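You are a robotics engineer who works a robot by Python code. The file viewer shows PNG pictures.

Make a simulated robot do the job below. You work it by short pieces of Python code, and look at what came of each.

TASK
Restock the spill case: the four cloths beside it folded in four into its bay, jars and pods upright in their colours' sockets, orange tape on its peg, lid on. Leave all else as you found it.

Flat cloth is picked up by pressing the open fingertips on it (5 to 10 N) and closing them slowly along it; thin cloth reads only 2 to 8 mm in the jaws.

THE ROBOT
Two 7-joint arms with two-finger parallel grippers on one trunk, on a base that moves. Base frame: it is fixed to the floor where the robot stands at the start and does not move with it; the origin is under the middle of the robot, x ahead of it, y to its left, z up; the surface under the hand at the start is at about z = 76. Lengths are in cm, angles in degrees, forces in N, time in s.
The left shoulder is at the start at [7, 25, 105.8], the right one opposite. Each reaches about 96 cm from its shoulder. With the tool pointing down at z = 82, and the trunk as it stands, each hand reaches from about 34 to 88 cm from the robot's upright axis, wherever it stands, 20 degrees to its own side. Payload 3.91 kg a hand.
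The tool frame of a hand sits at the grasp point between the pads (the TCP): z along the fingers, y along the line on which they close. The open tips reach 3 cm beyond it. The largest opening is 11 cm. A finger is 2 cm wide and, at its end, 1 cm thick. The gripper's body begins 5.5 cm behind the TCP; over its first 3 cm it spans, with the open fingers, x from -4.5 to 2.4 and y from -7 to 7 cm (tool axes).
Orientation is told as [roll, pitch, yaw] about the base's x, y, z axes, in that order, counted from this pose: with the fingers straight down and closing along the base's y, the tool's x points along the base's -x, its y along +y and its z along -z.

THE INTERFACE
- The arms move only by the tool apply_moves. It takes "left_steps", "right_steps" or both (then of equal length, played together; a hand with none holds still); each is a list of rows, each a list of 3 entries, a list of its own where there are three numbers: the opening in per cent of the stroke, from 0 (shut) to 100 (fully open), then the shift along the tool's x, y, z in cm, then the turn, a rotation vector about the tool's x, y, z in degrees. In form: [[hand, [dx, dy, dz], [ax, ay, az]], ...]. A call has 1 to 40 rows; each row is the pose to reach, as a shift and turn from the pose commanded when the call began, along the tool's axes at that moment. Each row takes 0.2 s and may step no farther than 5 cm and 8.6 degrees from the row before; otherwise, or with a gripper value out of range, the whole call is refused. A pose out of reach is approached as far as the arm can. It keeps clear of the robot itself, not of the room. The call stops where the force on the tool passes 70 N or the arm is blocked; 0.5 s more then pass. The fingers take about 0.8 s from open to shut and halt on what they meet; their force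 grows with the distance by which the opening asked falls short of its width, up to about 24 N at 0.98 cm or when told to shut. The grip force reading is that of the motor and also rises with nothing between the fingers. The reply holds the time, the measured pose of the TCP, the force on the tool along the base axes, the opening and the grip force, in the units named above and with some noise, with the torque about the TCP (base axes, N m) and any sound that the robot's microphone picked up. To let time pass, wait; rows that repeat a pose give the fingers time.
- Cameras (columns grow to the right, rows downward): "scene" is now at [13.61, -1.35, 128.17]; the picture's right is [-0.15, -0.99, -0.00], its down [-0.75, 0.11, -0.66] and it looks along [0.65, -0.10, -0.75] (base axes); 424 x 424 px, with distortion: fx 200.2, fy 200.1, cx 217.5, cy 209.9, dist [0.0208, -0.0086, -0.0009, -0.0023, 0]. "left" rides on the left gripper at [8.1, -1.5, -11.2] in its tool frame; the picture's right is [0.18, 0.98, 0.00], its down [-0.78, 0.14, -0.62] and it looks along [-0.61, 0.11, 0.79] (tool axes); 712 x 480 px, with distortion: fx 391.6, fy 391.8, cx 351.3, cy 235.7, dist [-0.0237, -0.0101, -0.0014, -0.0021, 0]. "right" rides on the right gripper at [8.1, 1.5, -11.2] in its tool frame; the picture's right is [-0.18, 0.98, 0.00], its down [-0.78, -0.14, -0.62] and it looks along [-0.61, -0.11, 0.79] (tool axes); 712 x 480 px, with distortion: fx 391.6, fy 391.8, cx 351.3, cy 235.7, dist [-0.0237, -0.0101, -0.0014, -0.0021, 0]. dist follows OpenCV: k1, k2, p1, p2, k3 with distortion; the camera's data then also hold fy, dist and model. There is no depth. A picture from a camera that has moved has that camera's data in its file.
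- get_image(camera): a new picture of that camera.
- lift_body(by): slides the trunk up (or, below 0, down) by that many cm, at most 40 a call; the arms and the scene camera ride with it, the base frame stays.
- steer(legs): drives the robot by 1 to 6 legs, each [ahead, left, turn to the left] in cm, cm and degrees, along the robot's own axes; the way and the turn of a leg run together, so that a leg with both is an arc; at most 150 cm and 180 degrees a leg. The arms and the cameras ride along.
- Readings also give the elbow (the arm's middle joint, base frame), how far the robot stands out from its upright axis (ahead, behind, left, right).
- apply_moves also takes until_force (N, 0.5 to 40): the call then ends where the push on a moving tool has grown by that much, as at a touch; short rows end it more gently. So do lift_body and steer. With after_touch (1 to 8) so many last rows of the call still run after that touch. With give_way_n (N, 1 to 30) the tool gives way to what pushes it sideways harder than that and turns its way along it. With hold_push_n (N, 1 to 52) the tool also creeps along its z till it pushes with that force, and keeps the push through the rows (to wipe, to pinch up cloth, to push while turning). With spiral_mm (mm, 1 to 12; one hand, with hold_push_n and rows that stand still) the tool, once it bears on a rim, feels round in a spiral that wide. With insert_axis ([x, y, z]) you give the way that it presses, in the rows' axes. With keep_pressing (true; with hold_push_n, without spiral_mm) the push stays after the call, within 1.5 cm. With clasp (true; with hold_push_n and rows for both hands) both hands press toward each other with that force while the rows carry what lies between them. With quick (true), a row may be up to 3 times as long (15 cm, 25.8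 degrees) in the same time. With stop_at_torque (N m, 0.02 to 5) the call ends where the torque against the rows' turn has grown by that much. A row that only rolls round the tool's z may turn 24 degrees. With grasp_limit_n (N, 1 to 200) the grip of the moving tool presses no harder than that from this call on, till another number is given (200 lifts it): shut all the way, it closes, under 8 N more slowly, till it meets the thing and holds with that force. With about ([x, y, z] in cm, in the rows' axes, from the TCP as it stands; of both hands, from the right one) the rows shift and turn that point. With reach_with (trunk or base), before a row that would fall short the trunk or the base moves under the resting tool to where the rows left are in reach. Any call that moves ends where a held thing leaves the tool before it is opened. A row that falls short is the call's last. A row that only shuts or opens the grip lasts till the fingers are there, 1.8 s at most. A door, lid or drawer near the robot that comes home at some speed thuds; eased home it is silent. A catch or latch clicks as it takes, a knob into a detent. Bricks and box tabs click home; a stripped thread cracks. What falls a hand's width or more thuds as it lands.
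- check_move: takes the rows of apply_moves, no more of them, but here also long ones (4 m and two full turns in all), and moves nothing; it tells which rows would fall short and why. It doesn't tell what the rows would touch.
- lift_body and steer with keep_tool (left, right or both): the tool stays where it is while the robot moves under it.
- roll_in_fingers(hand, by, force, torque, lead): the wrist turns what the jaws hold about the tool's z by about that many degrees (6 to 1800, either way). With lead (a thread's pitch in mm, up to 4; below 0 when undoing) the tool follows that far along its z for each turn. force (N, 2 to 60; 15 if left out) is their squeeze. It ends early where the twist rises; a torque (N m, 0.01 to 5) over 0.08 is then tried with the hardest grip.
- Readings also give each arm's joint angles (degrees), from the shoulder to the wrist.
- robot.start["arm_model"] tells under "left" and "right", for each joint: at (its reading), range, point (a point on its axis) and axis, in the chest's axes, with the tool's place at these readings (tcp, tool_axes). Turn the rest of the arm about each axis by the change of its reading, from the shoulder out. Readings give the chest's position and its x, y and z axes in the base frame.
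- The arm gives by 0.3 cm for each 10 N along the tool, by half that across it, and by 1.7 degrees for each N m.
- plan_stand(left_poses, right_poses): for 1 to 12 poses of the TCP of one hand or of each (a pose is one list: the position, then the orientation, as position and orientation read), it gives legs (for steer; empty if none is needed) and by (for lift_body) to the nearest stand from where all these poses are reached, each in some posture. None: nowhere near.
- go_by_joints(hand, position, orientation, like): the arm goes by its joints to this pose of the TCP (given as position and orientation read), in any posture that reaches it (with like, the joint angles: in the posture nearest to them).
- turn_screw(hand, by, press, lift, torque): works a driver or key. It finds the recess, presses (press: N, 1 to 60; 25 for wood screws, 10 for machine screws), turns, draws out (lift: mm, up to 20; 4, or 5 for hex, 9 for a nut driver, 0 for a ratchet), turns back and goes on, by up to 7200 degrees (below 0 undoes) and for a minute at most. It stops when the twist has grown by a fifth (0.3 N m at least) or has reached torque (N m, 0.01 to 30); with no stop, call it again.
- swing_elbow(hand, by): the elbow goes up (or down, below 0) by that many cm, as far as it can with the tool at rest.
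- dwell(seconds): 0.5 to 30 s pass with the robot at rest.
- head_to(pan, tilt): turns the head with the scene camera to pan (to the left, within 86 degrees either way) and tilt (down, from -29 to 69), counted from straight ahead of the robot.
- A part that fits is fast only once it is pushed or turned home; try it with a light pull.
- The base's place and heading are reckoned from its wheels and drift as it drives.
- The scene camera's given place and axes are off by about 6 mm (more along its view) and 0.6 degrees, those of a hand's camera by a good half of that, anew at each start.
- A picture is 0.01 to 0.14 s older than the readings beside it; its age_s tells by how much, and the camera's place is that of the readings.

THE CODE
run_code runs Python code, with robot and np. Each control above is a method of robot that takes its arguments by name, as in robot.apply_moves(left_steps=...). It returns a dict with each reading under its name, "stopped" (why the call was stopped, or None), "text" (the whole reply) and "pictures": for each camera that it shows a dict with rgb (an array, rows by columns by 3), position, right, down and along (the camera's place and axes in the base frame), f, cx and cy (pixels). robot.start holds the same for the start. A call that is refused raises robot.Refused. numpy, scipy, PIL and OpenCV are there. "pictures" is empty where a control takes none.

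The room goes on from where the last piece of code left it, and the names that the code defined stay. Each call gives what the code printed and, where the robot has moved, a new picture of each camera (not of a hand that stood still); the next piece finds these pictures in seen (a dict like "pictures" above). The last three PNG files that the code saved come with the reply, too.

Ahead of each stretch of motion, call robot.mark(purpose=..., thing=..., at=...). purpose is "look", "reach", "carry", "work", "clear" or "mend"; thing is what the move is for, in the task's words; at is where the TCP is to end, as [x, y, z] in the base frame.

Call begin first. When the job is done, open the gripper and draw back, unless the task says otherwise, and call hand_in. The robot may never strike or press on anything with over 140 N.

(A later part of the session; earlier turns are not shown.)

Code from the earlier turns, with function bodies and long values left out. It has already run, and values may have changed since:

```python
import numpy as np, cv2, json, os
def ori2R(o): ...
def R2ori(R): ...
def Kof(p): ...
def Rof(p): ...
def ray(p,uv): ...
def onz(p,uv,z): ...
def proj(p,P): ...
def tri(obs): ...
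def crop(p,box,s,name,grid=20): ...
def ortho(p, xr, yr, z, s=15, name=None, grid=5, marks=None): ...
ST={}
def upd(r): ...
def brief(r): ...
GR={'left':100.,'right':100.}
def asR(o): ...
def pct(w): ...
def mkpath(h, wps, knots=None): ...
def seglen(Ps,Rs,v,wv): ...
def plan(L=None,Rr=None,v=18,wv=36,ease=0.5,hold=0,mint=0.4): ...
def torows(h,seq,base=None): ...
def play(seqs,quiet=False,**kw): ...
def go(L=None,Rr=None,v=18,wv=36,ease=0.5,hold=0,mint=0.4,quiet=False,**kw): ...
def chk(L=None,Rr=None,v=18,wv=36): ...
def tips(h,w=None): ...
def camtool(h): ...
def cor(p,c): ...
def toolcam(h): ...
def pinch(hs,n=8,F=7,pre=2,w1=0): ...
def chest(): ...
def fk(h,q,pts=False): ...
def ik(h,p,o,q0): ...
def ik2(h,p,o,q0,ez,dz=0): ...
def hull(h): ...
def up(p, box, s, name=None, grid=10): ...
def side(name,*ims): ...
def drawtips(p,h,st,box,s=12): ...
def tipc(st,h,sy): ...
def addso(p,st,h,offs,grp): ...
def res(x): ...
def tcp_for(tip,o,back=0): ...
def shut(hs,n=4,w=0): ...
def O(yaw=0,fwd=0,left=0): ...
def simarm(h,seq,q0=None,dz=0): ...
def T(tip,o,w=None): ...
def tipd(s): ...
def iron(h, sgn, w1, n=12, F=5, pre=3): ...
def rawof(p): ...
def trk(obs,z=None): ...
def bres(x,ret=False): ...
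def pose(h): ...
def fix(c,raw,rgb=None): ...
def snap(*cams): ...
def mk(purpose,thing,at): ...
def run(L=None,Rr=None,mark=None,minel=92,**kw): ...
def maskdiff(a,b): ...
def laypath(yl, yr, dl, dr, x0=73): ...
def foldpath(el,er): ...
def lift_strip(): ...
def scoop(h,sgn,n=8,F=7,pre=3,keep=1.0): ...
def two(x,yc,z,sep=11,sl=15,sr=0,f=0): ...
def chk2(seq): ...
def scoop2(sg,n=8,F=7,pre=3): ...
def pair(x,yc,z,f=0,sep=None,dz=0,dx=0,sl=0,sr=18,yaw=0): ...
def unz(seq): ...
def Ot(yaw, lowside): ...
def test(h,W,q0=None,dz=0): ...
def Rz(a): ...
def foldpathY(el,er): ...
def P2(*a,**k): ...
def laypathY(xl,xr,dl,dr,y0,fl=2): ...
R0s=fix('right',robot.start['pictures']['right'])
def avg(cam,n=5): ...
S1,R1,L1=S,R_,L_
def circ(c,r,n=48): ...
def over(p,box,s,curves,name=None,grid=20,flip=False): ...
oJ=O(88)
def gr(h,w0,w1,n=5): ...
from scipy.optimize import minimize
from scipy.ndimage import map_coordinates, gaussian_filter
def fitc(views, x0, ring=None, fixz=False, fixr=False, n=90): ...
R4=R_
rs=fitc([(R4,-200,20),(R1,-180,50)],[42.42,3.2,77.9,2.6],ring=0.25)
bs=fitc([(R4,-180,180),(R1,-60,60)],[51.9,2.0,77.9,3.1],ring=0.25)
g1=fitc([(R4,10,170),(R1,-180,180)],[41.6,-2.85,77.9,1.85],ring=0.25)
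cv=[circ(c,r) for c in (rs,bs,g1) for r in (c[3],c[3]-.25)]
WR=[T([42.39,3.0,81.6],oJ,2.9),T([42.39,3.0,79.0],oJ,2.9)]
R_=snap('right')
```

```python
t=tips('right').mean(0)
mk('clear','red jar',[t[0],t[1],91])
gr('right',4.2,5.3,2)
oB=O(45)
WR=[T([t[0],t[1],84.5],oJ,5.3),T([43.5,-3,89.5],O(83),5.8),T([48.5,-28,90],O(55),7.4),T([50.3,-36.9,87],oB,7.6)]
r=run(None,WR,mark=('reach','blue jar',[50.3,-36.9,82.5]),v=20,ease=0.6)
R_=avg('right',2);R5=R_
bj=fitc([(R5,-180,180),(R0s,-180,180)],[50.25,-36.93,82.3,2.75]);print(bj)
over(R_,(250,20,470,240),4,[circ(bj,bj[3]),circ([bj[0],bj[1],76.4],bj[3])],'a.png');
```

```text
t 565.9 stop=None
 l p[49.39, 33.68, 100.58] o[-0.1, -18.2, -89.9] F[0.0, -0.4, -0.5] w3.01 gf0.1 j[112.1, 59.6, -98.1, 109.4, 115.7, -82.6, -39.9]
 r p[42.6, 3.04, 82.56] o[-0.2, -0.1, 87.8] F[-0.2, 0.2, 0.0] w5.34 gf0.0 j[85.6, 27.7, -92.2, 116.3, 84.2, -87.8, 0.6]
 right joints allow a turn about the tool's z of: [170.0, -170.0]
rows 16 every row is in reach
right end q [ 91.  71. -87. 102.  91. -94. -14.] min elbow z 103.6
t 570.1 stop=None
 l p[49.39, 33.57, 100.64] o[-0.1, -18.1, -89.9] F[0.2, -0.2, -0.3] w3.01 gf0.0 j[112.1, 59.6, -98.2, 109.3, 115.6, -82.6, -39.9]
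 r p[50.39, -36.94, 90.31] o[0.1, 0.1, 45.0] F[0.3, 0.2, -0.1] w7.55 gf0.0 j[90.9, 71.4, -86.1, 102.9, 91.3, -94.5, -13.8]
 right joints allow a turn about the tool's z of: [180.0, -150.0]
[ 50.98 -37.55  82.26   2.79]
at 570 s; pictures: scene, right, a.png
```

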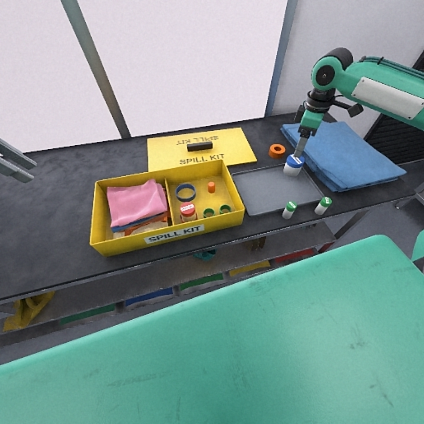

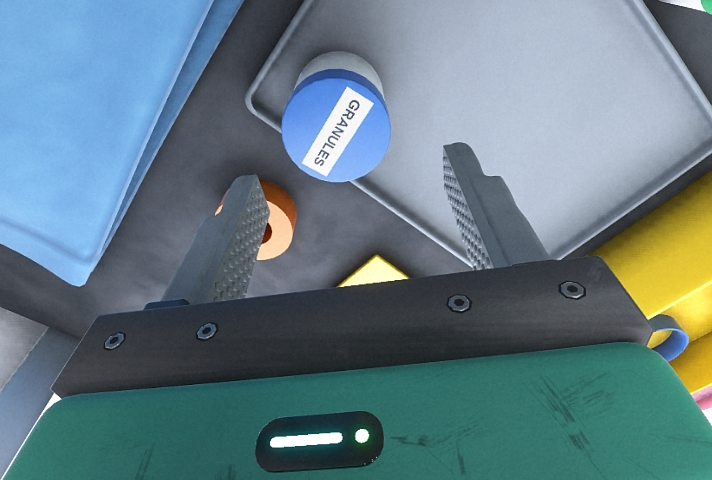

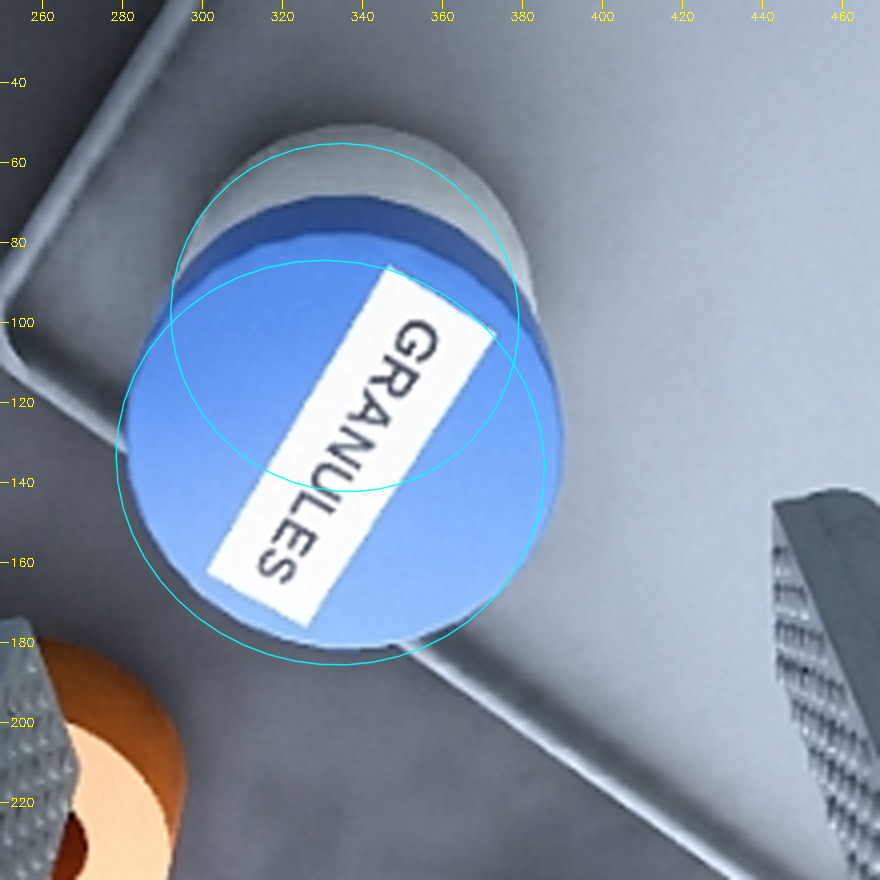

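```python
c=onz(R5,(335.5,129),82.2)
bj=fitc([(R5,-180,180)],[c[0],c[1],82.2,2.85],fixz=True);print(bj)
bb=fitc([(R5,150,300)],[bj[0],bj[1],76.4,bj[3]],fixz=True,fixr=True);print(bb)
print(tri([(R5,proj(R5,bj[:3])),(S1,(295.6,158.8))]))
over(R5,(250,20,470,240),4,[circ(bj,bj[3]),circ([bj[0],bj[1],76.4],bj[3])],'a.png');
```

```text
[ 50.67 -37.54  82.2    2.82]
[ 50.69 -37.51  76.4    2.82]
(array([ 50.77, -37.49,  82.01]), [0.025593812125638667, 0.02559381212565257])
at 570 s; pictures: a.png
```

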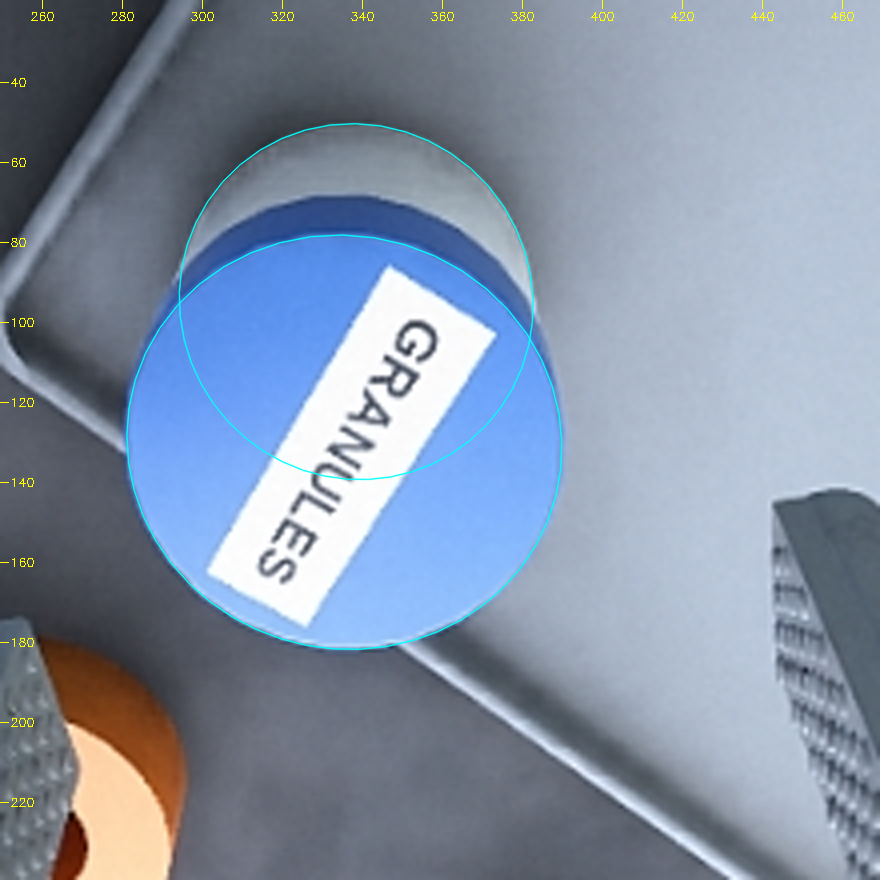

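```python
mk('reach','blue jar',[50.68,-37.53,82.3])
r=go(None,[T([50.68,-37.53,84],oB,7.4),T([50.68,-37.53,79.3],oB,7.0)],v=10,ease=0.5,quiet=True)
r=gr('right',7.0,4.3,3)
print(tips('right').mean(0))
if 5.2<ST['right_grip_width']<6.0:
    WR=[T([50.7,-37,85],oB,4.3),T([51,-28,89.3],oB,4.3),T([52,-4,89.3],oB,4.3),T([52.3,1.5,86],oB,4.3),T([52.3,1.63,82.2],oB,4.3)]
    r=run(None,WR,mark=('carry','blue jar',[52.3,1.63,82.3]),v=18,ease=0.7)
    R_=avg('right',2);R6=R_
    t=tips('right').mean(0);print(t)
    bs=fitc([(R4,-180,180),(R6,140,310)],[52.3,1.63,78.3,3.26],ring=0.25);print('blue socket',bs)
    jb=fitc([(R6,160,290)],[t[0],t[1],t[2]-2.9,2.82],fixz=True,fixr=True);print('jar bottom',jb)
    over(R_,(240,20,470,240),4,[circ(bs,bs[3]),circ(bs,bs[3]-.25),circ(jb,2.82)],'a.png')
```

```text
t 573.2 stop=None
 l p[49.39, 33.57, 100.64] o[-0.1, -18.1, -89.9] F[0.1, -0.3, -0.1] w3.01 gf0.1 j[112.1, 59.6, -98.2, 109.3, 115.6, -82.6, -39.9]
 r p[50.85, -37.51, 82.47] o[0.0, 0.1, 45.0] F[-0.1, 0.3, -0.3] w5.57 gf23.5 j[83.3, 71.0, -88.2, 101.4, 86.8, -85.9, -15.0]
 right joints allow a turn about the tool's z of: [180.0, -150.0]
[ 50.67 -37.51  79.23]
rows 17 every row is in reach
right end q [ 87.  27. -89. 100.  87. -90.  28.] min elbow z 104.2
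t 578.0 stop=None
 l p[49.39, 33.71, 100.6] o[-0.1, -18.2, -89.9] F[0.1, -0.6, -0.3] w3.01 gf0.0 j[112.1, 59.7, -98.1, 109.4, 115.6, -82.6, -39.9]
 r p[52.53, 1.59, 85.5] o[-0.1, 0.1, 45.0] F[-0.2, 0.2, -0.8] w5.57 gf23.6 j[88.3, 26.6, -89.9, 100.3, 88.1, -89.6, 28.3]
 right joints allow a turn about the tool's z of: [140.0, -200.0]
[52.36  1.59 82.26]
blue socket [52.32  1.64 78.13  3.29]
jar bottom [52.34  1.57 79.36  2.82]
at 578 s; pictures: scene, right, a.png
```

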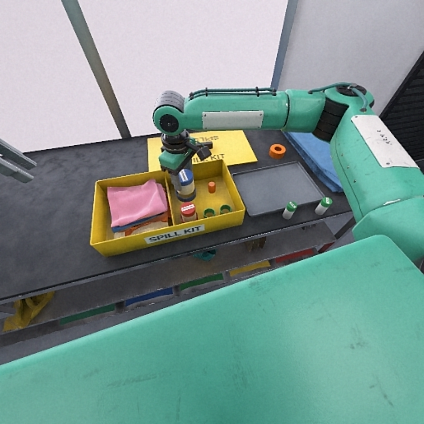

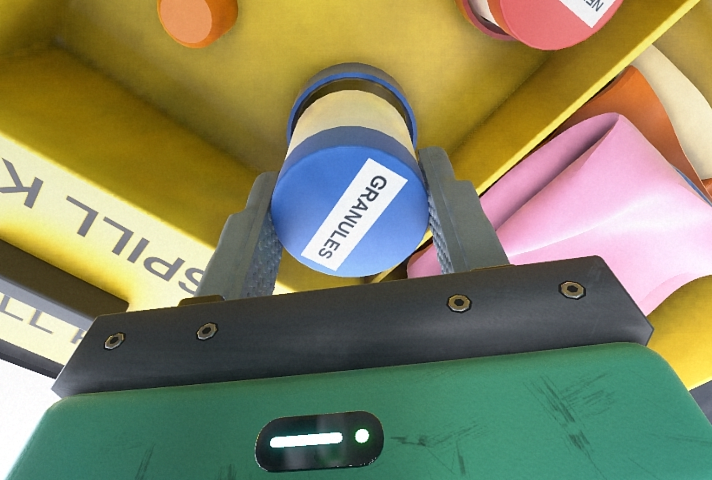

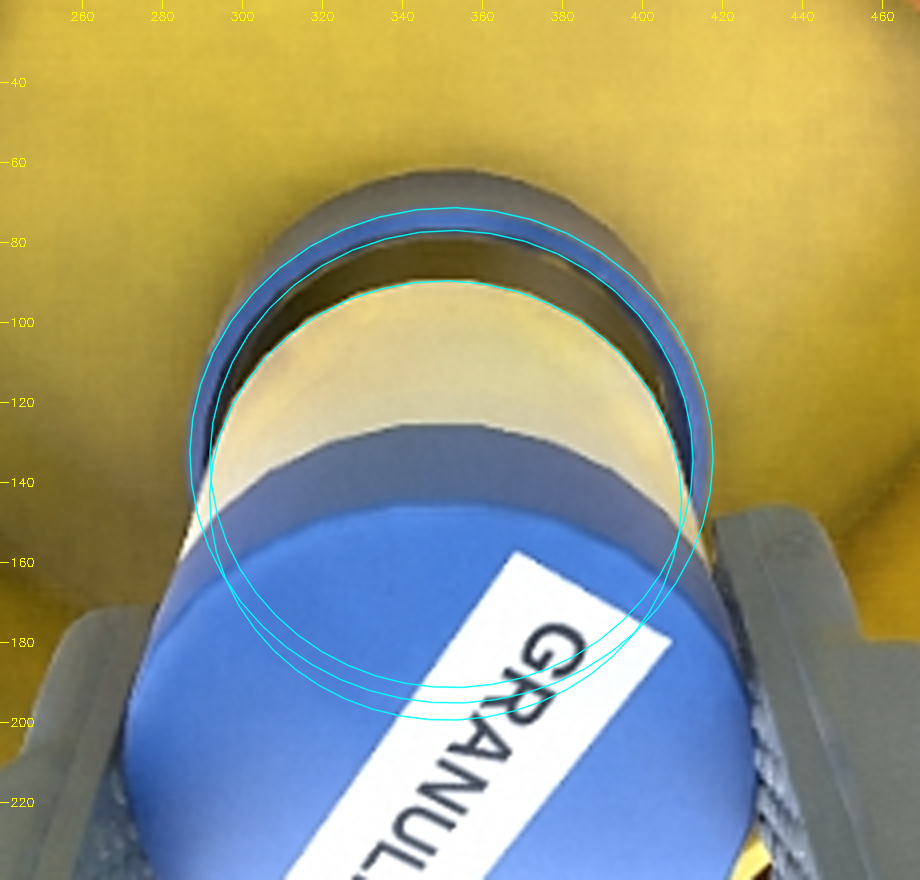

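```python
mk('carry','blue jar',[52.32,1.64,82.3])
r=go(None,[T([52.32,1.65,81.6],oB,4.3),T([52.32,1.65,78.95],oB,4.3)],v=3,ease=0.3,until_force=4)
t=tips('right').mean(0);print(t)
p1=onz(S1,(291.8,204.5),81.7);p2=onz(S1,(326.3,200.2),81.7);print(p1,p2)
if t[2]<79.6:
    mk('clear','blue jar',[t[0],t[1],91])
    gr('right',5.6,6.6,2)
    WR=[T([t[0],t[1],84.5],oB,6.6),T([50,-4,89.5],O(52),6.2),T([37,-22,89.5],O(82),5),T([p1[0],p1[1],86.5],oJ,4.8)]
    r=run(None,WR,mark=('reach','green pod',[p1[0],p1[1],82.3]),v=20,ease=0.6)
    R_=avg('right',2);R7=R_
    pa=fitc([(R7,-180,180)],[p1[0],p1[1],81.9,1.35],fixz=True);print(pa)
    pb=fitc([(R7,200,340)],[pa[0],pa[1],76.05,pa[3]],fixz=True,fixr=True);print(pb)
    over(R_,(270,40,440,200),5,[circ(pa,pa[3]),circ([pa[0],pa[1],76.05],pa[3])],'a.png')
```

```text
t 580.2 stop=stopped in row 8 (right hand): the force on the tool changed by as much as was asked; the commanded pose now lies on the row's line, as far along as the tool got
 l p[49.39, 33.71, 100.59] o[-0.1, -18.2, -89.9] F[0.0, -0.5, -0.5] w3.01 gf0.1 j[112.1, 59.7, -98.1, 109.4, 115.6, -82.6, -39.9]
 r p[52.51, 1.65, 82.5] o[0.0, -0.3, 45.0] F[1.6, -0.1, -0.3] w5.57 gf23.6 j[85.7, 26.7, -91.1, 100.1, 85.3, -87.4, 28.2]
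 right joints allow a turn about the tool's z of: [140.0, -200.0] | stopped in row 8 (right hand): the force on the tool changed by as much as was asked; the commanded pose now lies on the row's line, as far along as the tool got
[52.35  1.67 79.26]
[ 34.08 -26.15  81.7 ] [ 32.21 -36.67  81.7 ]
t 581.4 stop=None
 l p[49.38, 33.71, 100.6] o[-0.1, -18.2, -89.9] F[0.1, -0.5, -0.5] w3.01 gf0.2 j[112.1, 59.7, -98.1, 109.4, 115.6, -82.6, -39.9]
 r p[52.53, 1.64, 82.52] o[0.0, -0.1, 45.0] F[-0.1, 0.0, -0.1] w6.56 gf0.1 j[85.7, 26.6, -91.1, 100.0, 85.4, -87.5, 28.1]
 right joints allow a turn about the tool's z of: [140.0, -200.0]
rows 14 every row is in reach
right end q [ 89.  80. -84. 136.  93. -93. -32.] min elbow z 103.7
t 585.2 stop=None
 l p[49.4, 33.59, 100.62] o[-0.1, -18.1, -89.9] F[0.2, -0.6, -0.4] w3.01 gf0.0 j[112.1, 59.6, -98.4, 109.3, 115.7, -82.5, -40.0]
 r p[34.2, -26.11, 89.62] o[0.0, 0.0, 88.1] F[-0.3, -0.2, 0.3] w4.90 gf0.2 j[87.8, 79.4, -82.4, 136.7, 93.5, -93.9, -31.1]
 right joints allow a turn about the tool's z of: [200.0, -140.0]
[ 34.08 -26.15  81.9    1.32]
[ 34.08 -26.06  76.05   1.32]
at 585 s; pictures: scene, right, a.png
```

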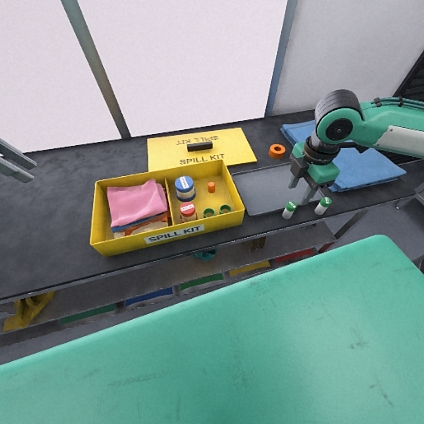

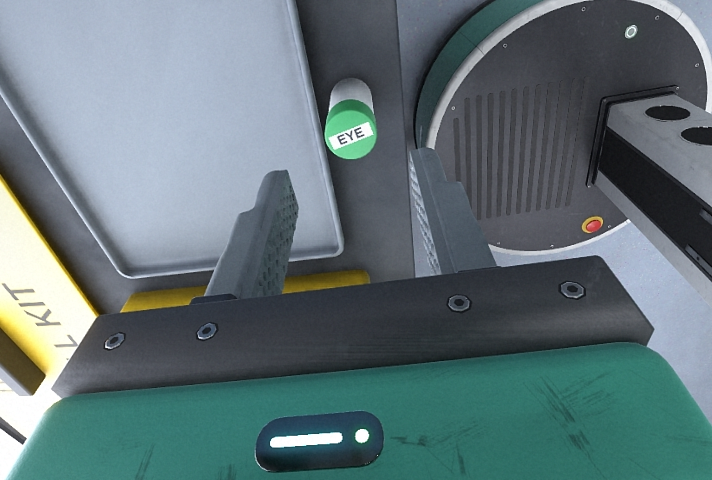

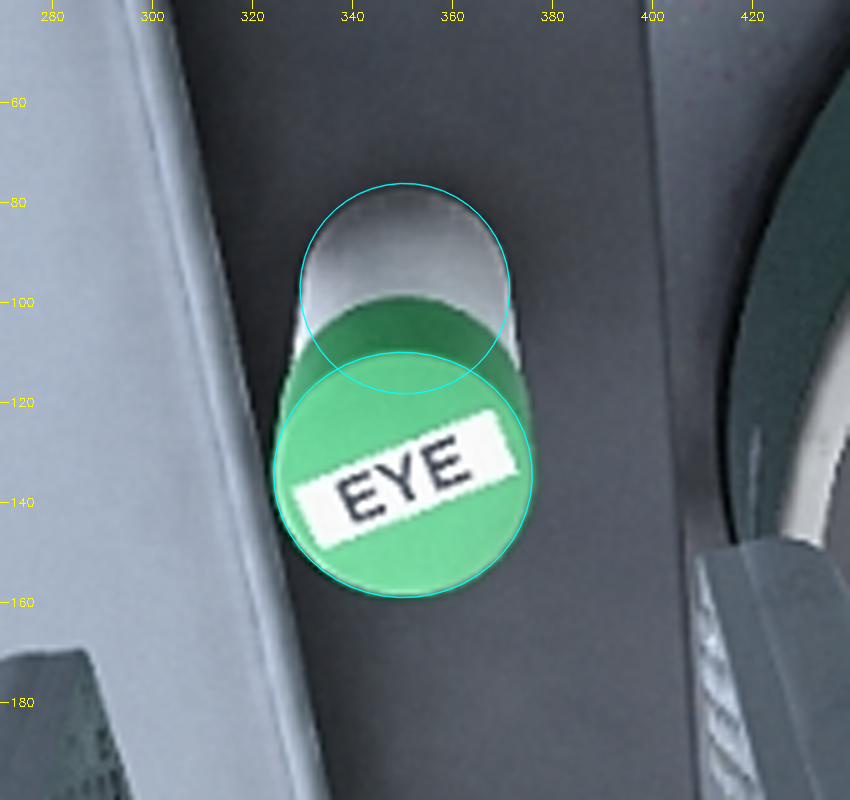

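```python
def podcarry(p,s,views):
    global R_
    mk('reach','green pod',[p[0],p[1],82])
    go(None,[T([p[0],p[1],79.0],oJ,4.2)],v=10,ease=0.5,quiet=True)
    gr('right',4.2,1.4,3)
    t0=tips('right').mean(0);print(t0)
    if not 2.3<ST['right_grip_width']<2.9: return None
    WR=[T([p[0]+.2,p[1]+.3,85],oJ,1.4),T([p[0]+2.5,p[1]+6,89.3],oJ,1.4),T([s[0]-.6,s[1]-4,89.3],oJ,1.4),T([s[0],s[1]-.15,86],oJ,1.4),T([s[0],s[1],82.3],oJ,1.4)]
    r=run(None,WR,mark=('carry','green pod',[s[0],s[1],82.3]),v=16,ease=0.7)
    R_=avg('right',2)
    t=tips('right').mean(0);print(t)
    g=fitc(views+[(R_,-200,20)],[s[0],s[1],78.3,1.8],ring=0.25);print('socket',g)
    jb=fitc([(R_,200,340)],[t[0],t[1],t[2]-(t0[2]-76.05),1.3],fixz=True,fixr=True);print('pod bottom',jb)
    over(R_,(270,40,440,220),4.5,[circ(g,g[3]),circ(g,g[3]-.25),circ(jb,1.3)],'a.png')
    return t,g,jb
res=podcarry((34.08,-26.12),(41.56,-3.02),[(R4,10,170)])
```

```text
t 588.5 stop=None
 l p[49.4, 33.6, 100.62] o[-0.1, -18.1, -89.9] F[0.1, -0.7, -0.4] w3.01 gf0.1 j[112.1, 59.6, -98.4, 109.2, 115.7, -82.5, -40.0]
 r p[34.3, -26.09, 82.24] o[-0.2, -0.1, 88.1] F[-0.2, -0.4, 0.2] w2.59 gf23.7 j[78.8, 79.1, -87.4, 136.1, 82.2, -85.5, -31.2]
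 right joints allow a turn about the tool's z of: [200.0, -140.0]
[ 34.14 -26.08  79.  ]
rows 13 every row is in reach
right end q [ 84.  37. -87. 122.  86. -92.  -4.] min elbow z 103.2
t 592.4 stop=None
 l p[49.38, 33.69, 100.59] o[-0.1, -18.2, -89.9] F[0.2, -0.6, -0.6] w3.01 gf0.1 j[112.2, 59.6, -98.3, 109.4, 115.7, -82.5, -39.9]
 r p[41.82, -3.04, 85.44] o[0.0, 0.2, 87.6] F[-0.3, -0.4, 0.0] w2.59 gf23.9 j[86.6, 37.1, -88.8, 122.1, 87.1, -90.9, -3.0]
 right joints allow a turn about the tool's z of: [170.0, -160.0]
[41.65 -3.05 82.2 ]
socket [41.6  -2.99 78.    1.82]
pod bottom [41.58 -3.09 79.25  1.3 ]
at 592 s; pictures: scene, right, a.png
```

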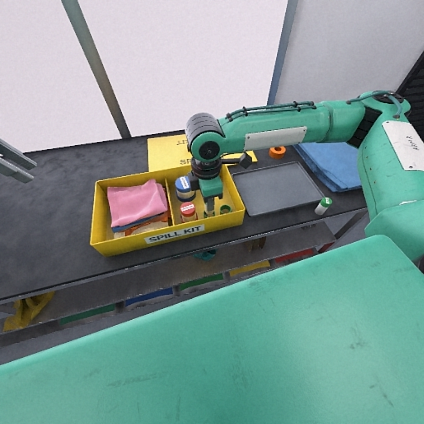

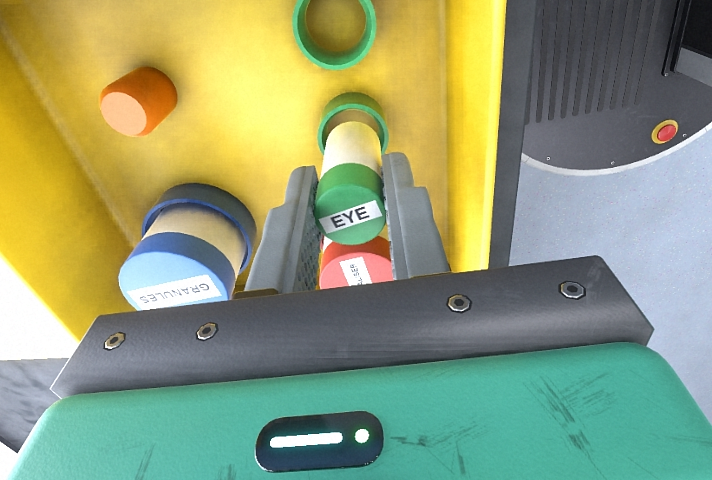

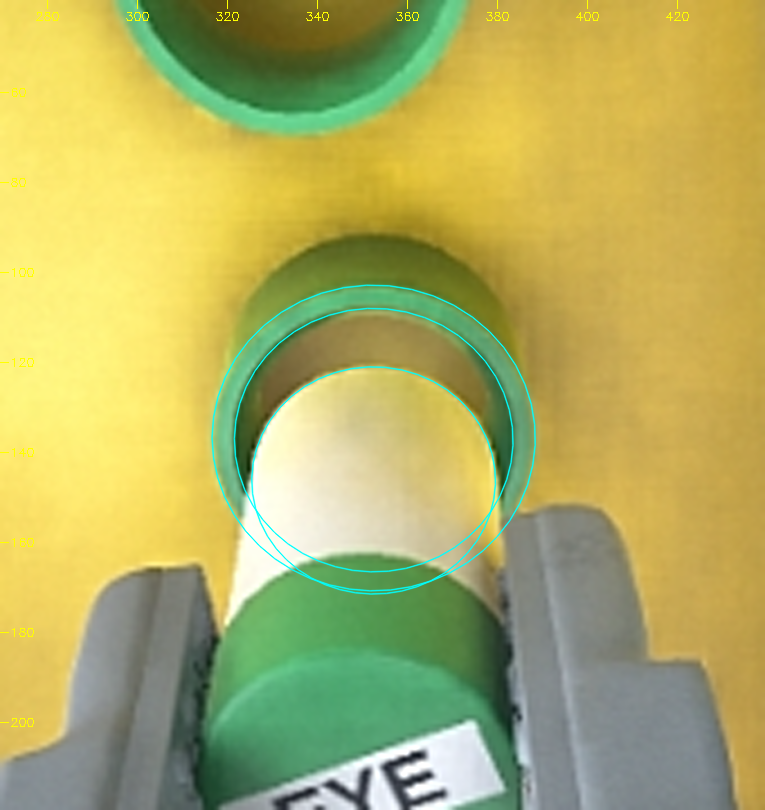

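```python
R8=R_
c=onz(R8,(334.5,28),78.15);g2=fitc([(R8,-20,200)],[c[0],c[1],78.15,1.81],ring=0.25,fixz=True);print('g2',g2)
pg=fitc([(R8,-180,180),(R1,-180,180),(R6,-30,120)],[51.3,-7.0,79.5,1.05]);print('peg',pg)
def podset(t,g,jb):
    x,y=t[0]+g[0]-jb[0],t[1]+g[1]-jb[1]
    mk('carry','green pod',[x,y,82.3])
    go(None,[T([x,y,81.7],oJ,1.4),T([x,y,79.0],oJ,1.4)],v=3,ease=0.3,until_force=4)
    t=tips('right').mean(0);print(t);return t
t=podset(*res)
if t[2]<79.7:
    mk('clear','green pod',[t[0],t[1],91])
    gr('right',2.6,3.7,2)
    WR=[T([t[0],t[1],84.5],oJ,3.7),T([40.5,-8,89],oJ,4),T([34,-30,89.5],oJ,4.8),T([p2[0],p2[1],86.5],oJ,4.8)]
    r=run(None,WR,mark=('reach','green pod',[p2[0],p2[1],82.3]),v=20,ease=0.6)
    R_=avg('right',2);R9=R_
    pa=fitc([(R9,-180,180)],[p2[0],p2[1],81.85,1.32],fixz=True);print(pa)
    over(R_,(270,40,440,200),5,[circ(pa,pa[3]),circ([pa[0],pa[1],76.05],pa[3])],'a.png')
over(R8,(80,0,400,150),3.5,[circ(g2,g2[3]),circ(pg,pg[3]),circ([pg[0],pg[1],76.4],pg[3])],'b.png');
```

```text
g2 [41.3  -8.21 78.15  1.81]
peg [51.3  -6.99 79.6   0.99]
t 594.6 stop=stopped in row 7 (right hand): the force on the tool changed by as much as was asked; the commanded pose now lies on the row's line, as far along as the tool got
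 l p[49.38, 33.68, 100.59] o[-0.1, -18.2, -89.9] F[-0.1, -0.6, -0.3] w3.01 gf0.1 j[112.2, 59.6, -98.3, 109.4, 115.7, -82.5, -39.9]
 r p[41.74, -3.02, 82.68] o[-0.1, -0.2, 88.1] F[0.0, -0.2, -0.3] w2.59 gf23.1 j[83.9, 37.3, -90.4, 121.9, 83.4, -88.8, -3.8]
 right joints allow a turn about the tool's z of: [180.0, -160.0] | stopped in row 7 (right hand): the force on the tool changed by as much as was asked; the commanded pose now lies on the row's line, as far along as the tool got
[41.57 -3.01 79.44]
t 595.4 stop=None
 l p[49.38, 33.69, 100.59] o[-0.1, -18.2, -89.9] F[0.0, -0.3, -0.3] w3.01 gf0.0 j[112.2, 59.6, -98.3, 109.4, 115.7, -82.5, -39.9]
 r p[41.79, -2.98, 82.64] o[0.0, -0.1, 88.1] F[0.0, 0.1, -0.3] w3.68 gf0.1 j[83.8, 37.2, -90.4, 121.7, 83.5, -88.9, -3.8]
 right joints allow a turn about the tool's z of: [180.0, -160.0]
rows 15 every row is in reach
right end q [ 88.  95. -84. 131.  93. -93. -52.] min elbow z 103.0
t 599.3 stop=None
 l p[49.37, 33.57, 100.61] o[-0.1, -18.1, -89.9] F[-0.1, -0.6, -0.5] w3.01 gf0.0 j[112.0, 59.6, -98.5, 109.3, 115.5, -82.3, -40.1]
 r p[32.52, -36.72, 89.65] o[0.0, 0.1, 88.1] F[0.0, 0.0, 0.0] w4.80 gf0.1 j[85.2, 95.0, -80.9, 131.6, 93.0, -92.8, -51.8]
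 right joints allow a turn about the tool's z of: [220.0, -120.0]
[ 32.18 -36.8   81.85   1.32]
at 599 s; pictures: scene, right, a.png, b.png
```

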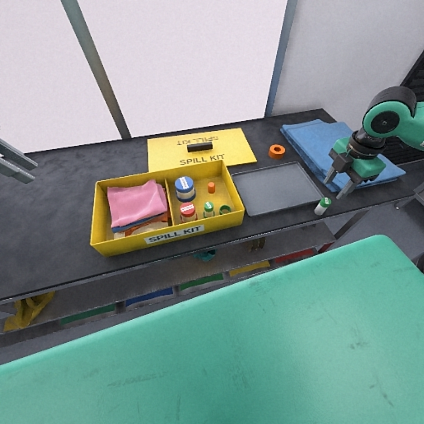

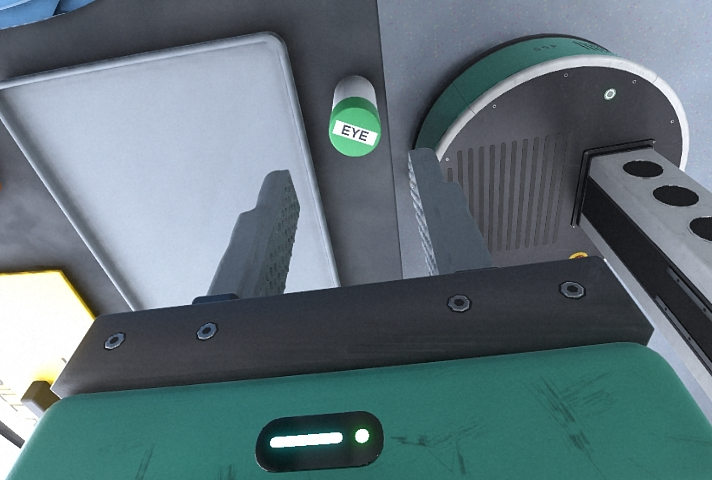

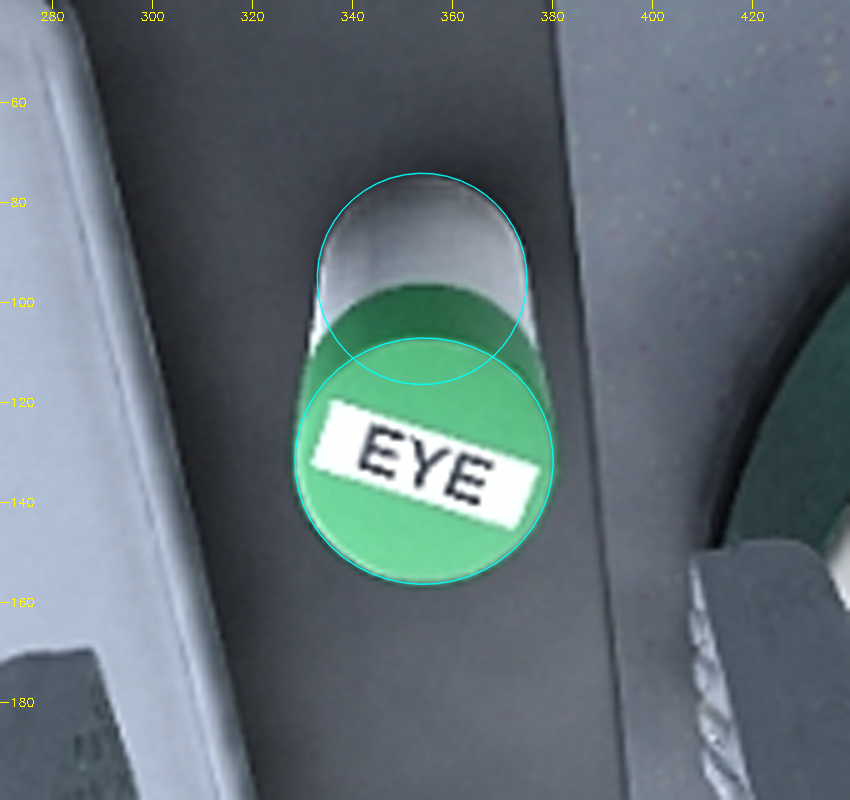

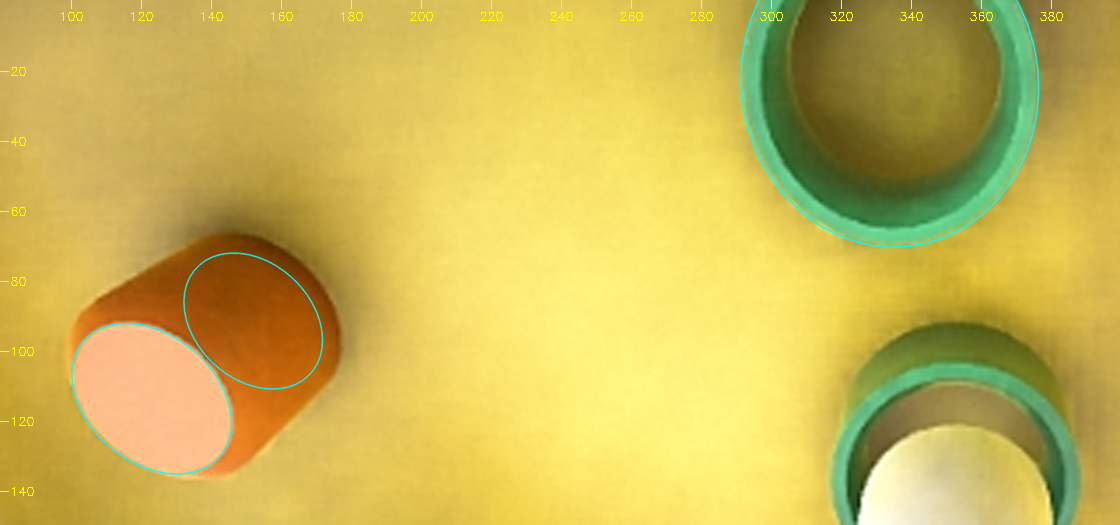

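```python
res=podcarry((32.18,-36.8),(41.3,-8.2),[(R8,-20,200)])
```

```text
t 602.8 stop=None
 l p[49.37, 33.57, 100.62] o[-0.1, -18.1, -89.9] F[-0.2, -0.4, -0.3] w3.01 gf0.1 j[112.1, 59.5, -98.4, 109.2, 115.7, -82.5, -40.0]
 r p[32.29, -36.78, 82.27] o[-0.2, -0.3, 88.1] F[0.1, -0.1, 0.0] w2.59 gf23.6 j[80.3, 95.1, -89.6, 131.4, 84.5, -82.0, -51.8]
 right joints allow a turn about the tool's z of: [220.0, -120.0]
[ 32.13 -36.76  79.03]
rows 15 every row is in reach
right end q [ 84.  45. -86. 125.  86. -92.  -9.] min elbow z 103.3
t 607.3 stop=None
 l p[49.39, 33.65, 100.62] o[-0.1, -18.2, -89.9] F[-0.1, -0.7, -0.4] w3.01 gf0.1 j[112.4, 59.6, -98.5, 109.4, 115.8, -82.5, -40.0]
 r p[41.55, -8.25, 85.51] o[0.1, 0.3, 88.1] F[-0.1, -0.2, -0.4] w2.59 gf23.3 j[86.5, 45.3, -88.4, 124.9, 87.3, -90.9, -8.9]
 right joints allow a turn about the tool's z of: [180.0, -160.0]
[41.37 -8.26 82.27]
socket [41.3  -8.18 78.    1.82]
pod bottom [41.45 -8.4  79.29  1.3 ]
at 607 s; pictures: scene, right, a.png
```

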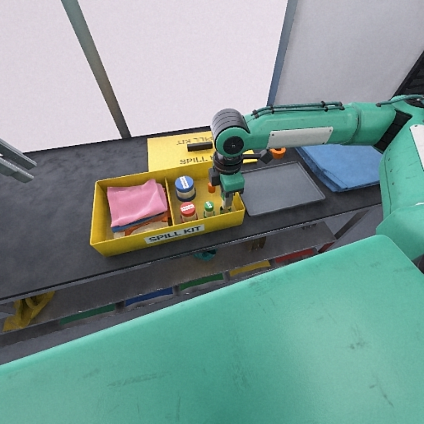

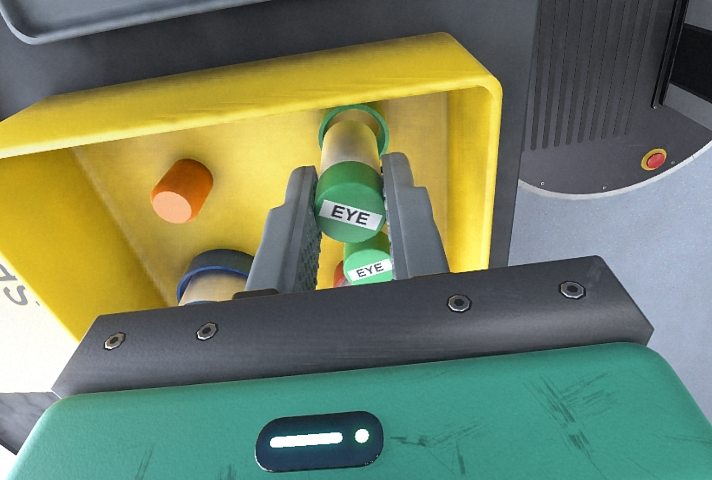

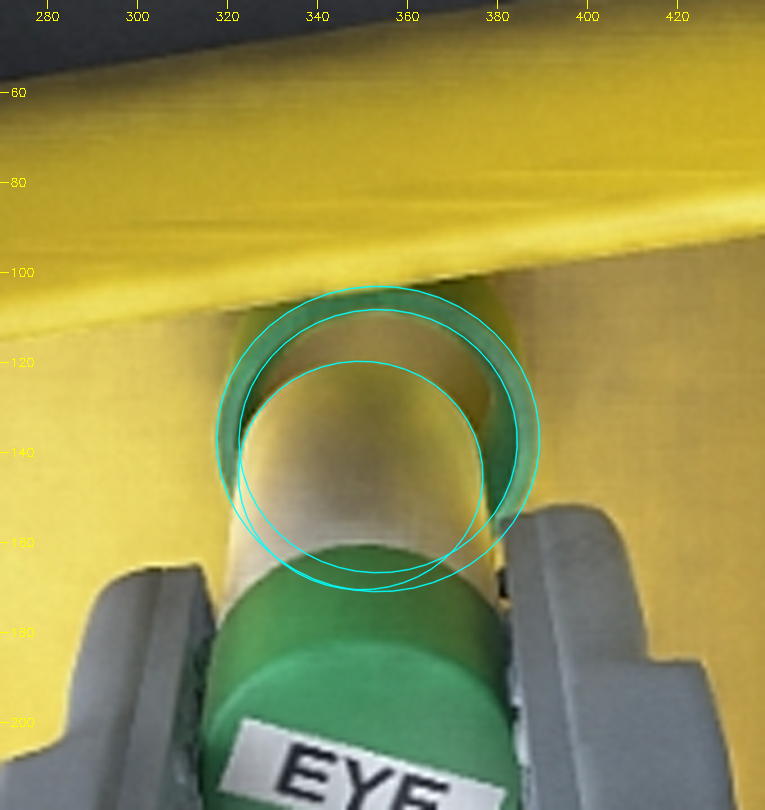

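```python
t=podset(*res)
oT=O(55)
if t[2]<79.7:
    mk('clear','green pod',[t[0],t[1],91])
    gr('right',2.6,3.7,2)
    WR=[T([t[0],t[1],84.5],oJ,3.7),T([44,-13,88.5],O(82),4.5),T([58,-33,87],O(60),7.4),T([61.7,-37.4,83],oT,7.6)]
    r=run(None,WR,mark=('reach','orange tape',[61.7,-37.4,80]),v=20,ease=0.6)
    R_=avg('right',2);R10=R_
    to=fitc([(R10,-180,180),(R1,-60,120)],[61.75,-37.45,78.3,2.9]);print(to)
    ti=fitc([(R10,-180,180),(R1,-180,180)],[to[0],to[1],to[2],1.45]);print(ti)
    over(R_,(270,40,440,220),4.5,[circ(to,to[3]),circ(ti,ti[3]),circ([to[0],to[1],76.05],to[3])],'a.png')
```

```text
t 609.5 stop=stopped in row 8 (right hand): the force on the tool changed by as much as was asked; the commanded pose now lies on the row's line, as far along as the tool got
 l p[49.4, 33.65, 100.62] o[-0.1, -18.2, -89.9] F[-0.2, -0.3, -0.3] w3.01 gf0.0 j[112.4, 59.6, -98.5, 109.3, 115.8, -82.5, -40.0]
 r p[41.44, -8.04, 82.7] o[0.0, -0.1, 87.6] F[0.1, 0.2, -0.4] w2.59 gf23.9 j[83.5, 45.2, -89.9, 124.8, 83.5, -88.8, -8.3]
 right joints allow a turn about the tool's z of: [180.0, -160.0] | stopped in row 8 (right hand): the force on the tool changed by as much as was asked; the commanded pose now lies on the row's line, as far along as the tool got
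[41.27 -8.03 79.46]
t 610.5 stop=None
 l p[49.4, 33.66, 100.62] o[-0.1, -18.2, -89.9] F[-0.2, -0.8, -0.3] w3.01 gf0.1 j[112.4, 59.6, -98.5, 109.4, 115.8, -82.5, -40.0]
 r p[41.44, -8.07, 82.68] o[0.1, -0.1, 87.6] F[-0.2, -0.1, 0.1] w3.68 gf0.1 j[83.5, 45.2, -89.9, 124.7, 83.6, -88.8, -8.4]
 right joints allow a turn about the tool's z of: [180.0, -160.0]
rows 15 every row is in reach
right end q [ 87.  56. -87.  78.  88. -90. -33.] min elbow z 103.1
t 614.3 stop=None
 l p[49.38, 33.59, 100.65] o[-0.1, -18.1, -89.9] F[-0.3, -0.4, -0.3] w3.01 gf0.2 j[112.3, 59.6, -98.6, 109.4, 115.7, -82.4, -40.0]
 r p[61.9, -37.34, 86.21] o[0.2, -0.3, 55.1] F[0.2, 0.1, -0.3] w7.71 gf0.2 j[86.2, 56.6, -85.2, 79.0, 87.8, -90.9, -33.2]
 right joints allow a turn about the tool's z of: [200.0, -130.0]
[ 61.88 -37.51  78.04   2.95]
[ 61.89 -37.5   78.02   1.41]
at 614 s; pictures: scene, right, a.png
```

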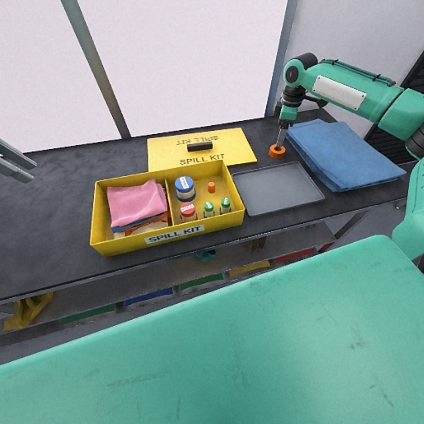

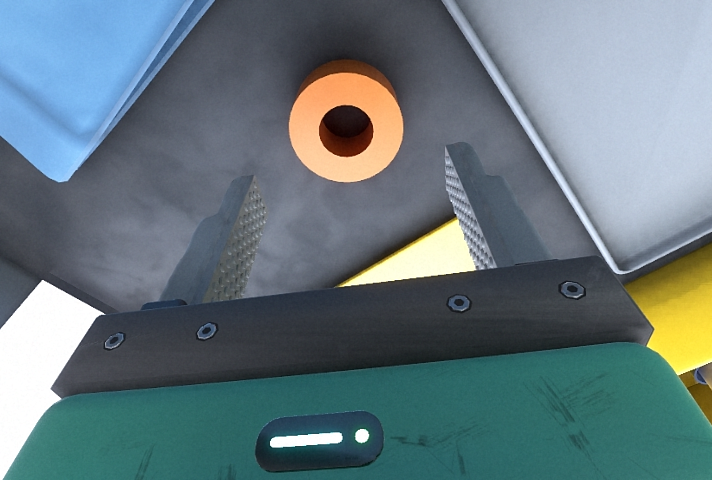

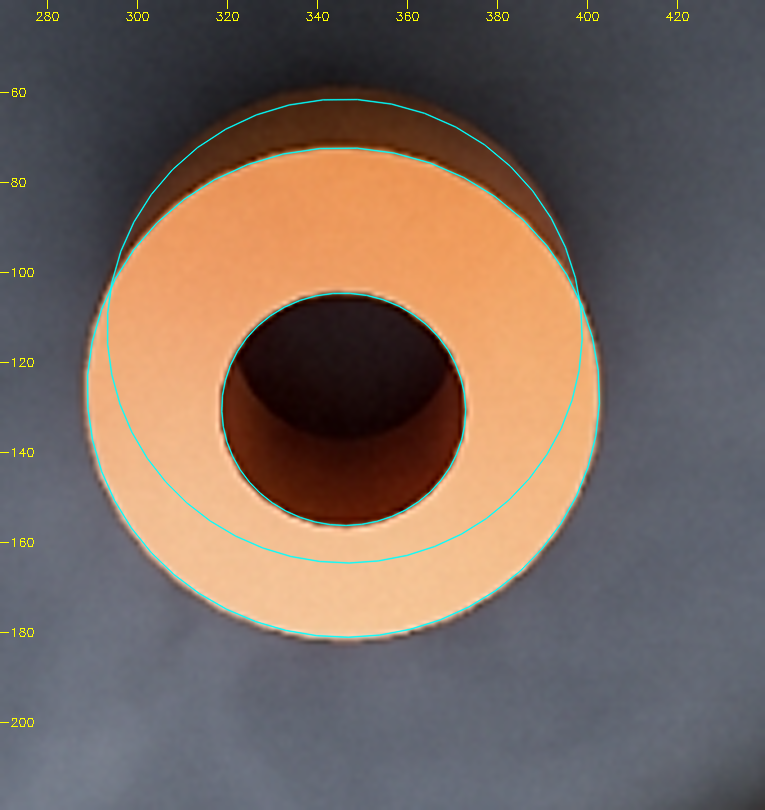

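```python
mk('reach','orange tape',[61.75,-37.63,80])
go(None,[T([61.75,-37.63,80],oT,7.5),T([61.75,-37.63,76.9],oT,7.1)],v=10,ease=0.5,quiet=True)
gr('right',7.1,4.6,3)
t0=tips('right').mean(0);print(t0)
if 5.3<ST['right_grip_width']<6.2:
    WR=[T([61.5,-37,82],oT,4.6),T([58,-27,87],oT,4.6),T([52,-10,87],oT,4.6),T([51.3,-7.1,84.5],oT,4.6),T([51.3,-7.0,81.2],oT,4.6)]
    r=run(None,WR,mark=('carry','orange tape',[51.3,-7,80.3]),v=16,ease=0.7)
    R_=avg('right',2);R11=R_
    t=tips('right').mean(0);print(t)
    zt=t[2]+1.6
    ti=fitc([(R11,-180,180)],[t[0],t[1],zt,1.38],fixr=True);print('hole top',ti)
    to=fitc([(R11,170,300)],[ti[0],ti[1],ti[2],2.88],fixr=True,fixz=True);print(to)
    over(R_,(270,60,440,240),4.5,[circ(ti,ti[3]),circ([ti[0],ti[1],ti[2]-2.45],ti[3]),circ(pg,pg[3]),circ(to,to[3])],'a.png')
    crop(R_,(270,60,440,240),4.5,'b.png')
```

```text
t 617.2 stop=None
 l p[49.38, 33.58, 100.65] o[-0.1, -18.1, -89.9] F[-0.3, -0.6, -0.2] w3.01 gf0.1 j[112.4, 59.6, -98.5, 109.4, 115.8, -82.5, -40.0]
 r p[61.91, -37.6, 80.16] o[-0.1, 0.2, 55.1] F[0.3, 0.1, -0.2] w5.66 gf22.5 j[82.4, 56.1, -88.2, 78.0, 86.5, -84.6, -33.5]
 right joints allow a turn about the tool's z of: [200.0, -130.0]
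[ 61.73 -37.61  76.92]
rows 15 every row is in reach
right end q [ 85.  39. -89. 106.  86. -90.  13.] min elbow z 103.1
t 621.5 stop=None
 l p[49.39, 33.68, 100.61] o[-0.1, -18.2, -89.9] F[0.0, -0.6, -0.4] w3.01 gf0.0 j[112.4, 59.6, -98.5, 109.4, 115.7, -82.4, -40.0]
 r p[51.53, -7.01, 84.36] o[0.1, 0.1, 55.1] F[0.4, 0.3, -0.5] w5.66 gf22.9 j[84.9, 38.6, -87.3, 106.7, 85.9, -90.6, 12.6]
 right joints allow a turn about the tool's z of: [160.0, -180.0]
[51.35 -7.01 81.12]
hole top [51.3  -7.04 82.79  1.38]
[51.3  -7.05 82.79  2.88]
at 622 s; pictures: scene, right, a.png, b.png
```

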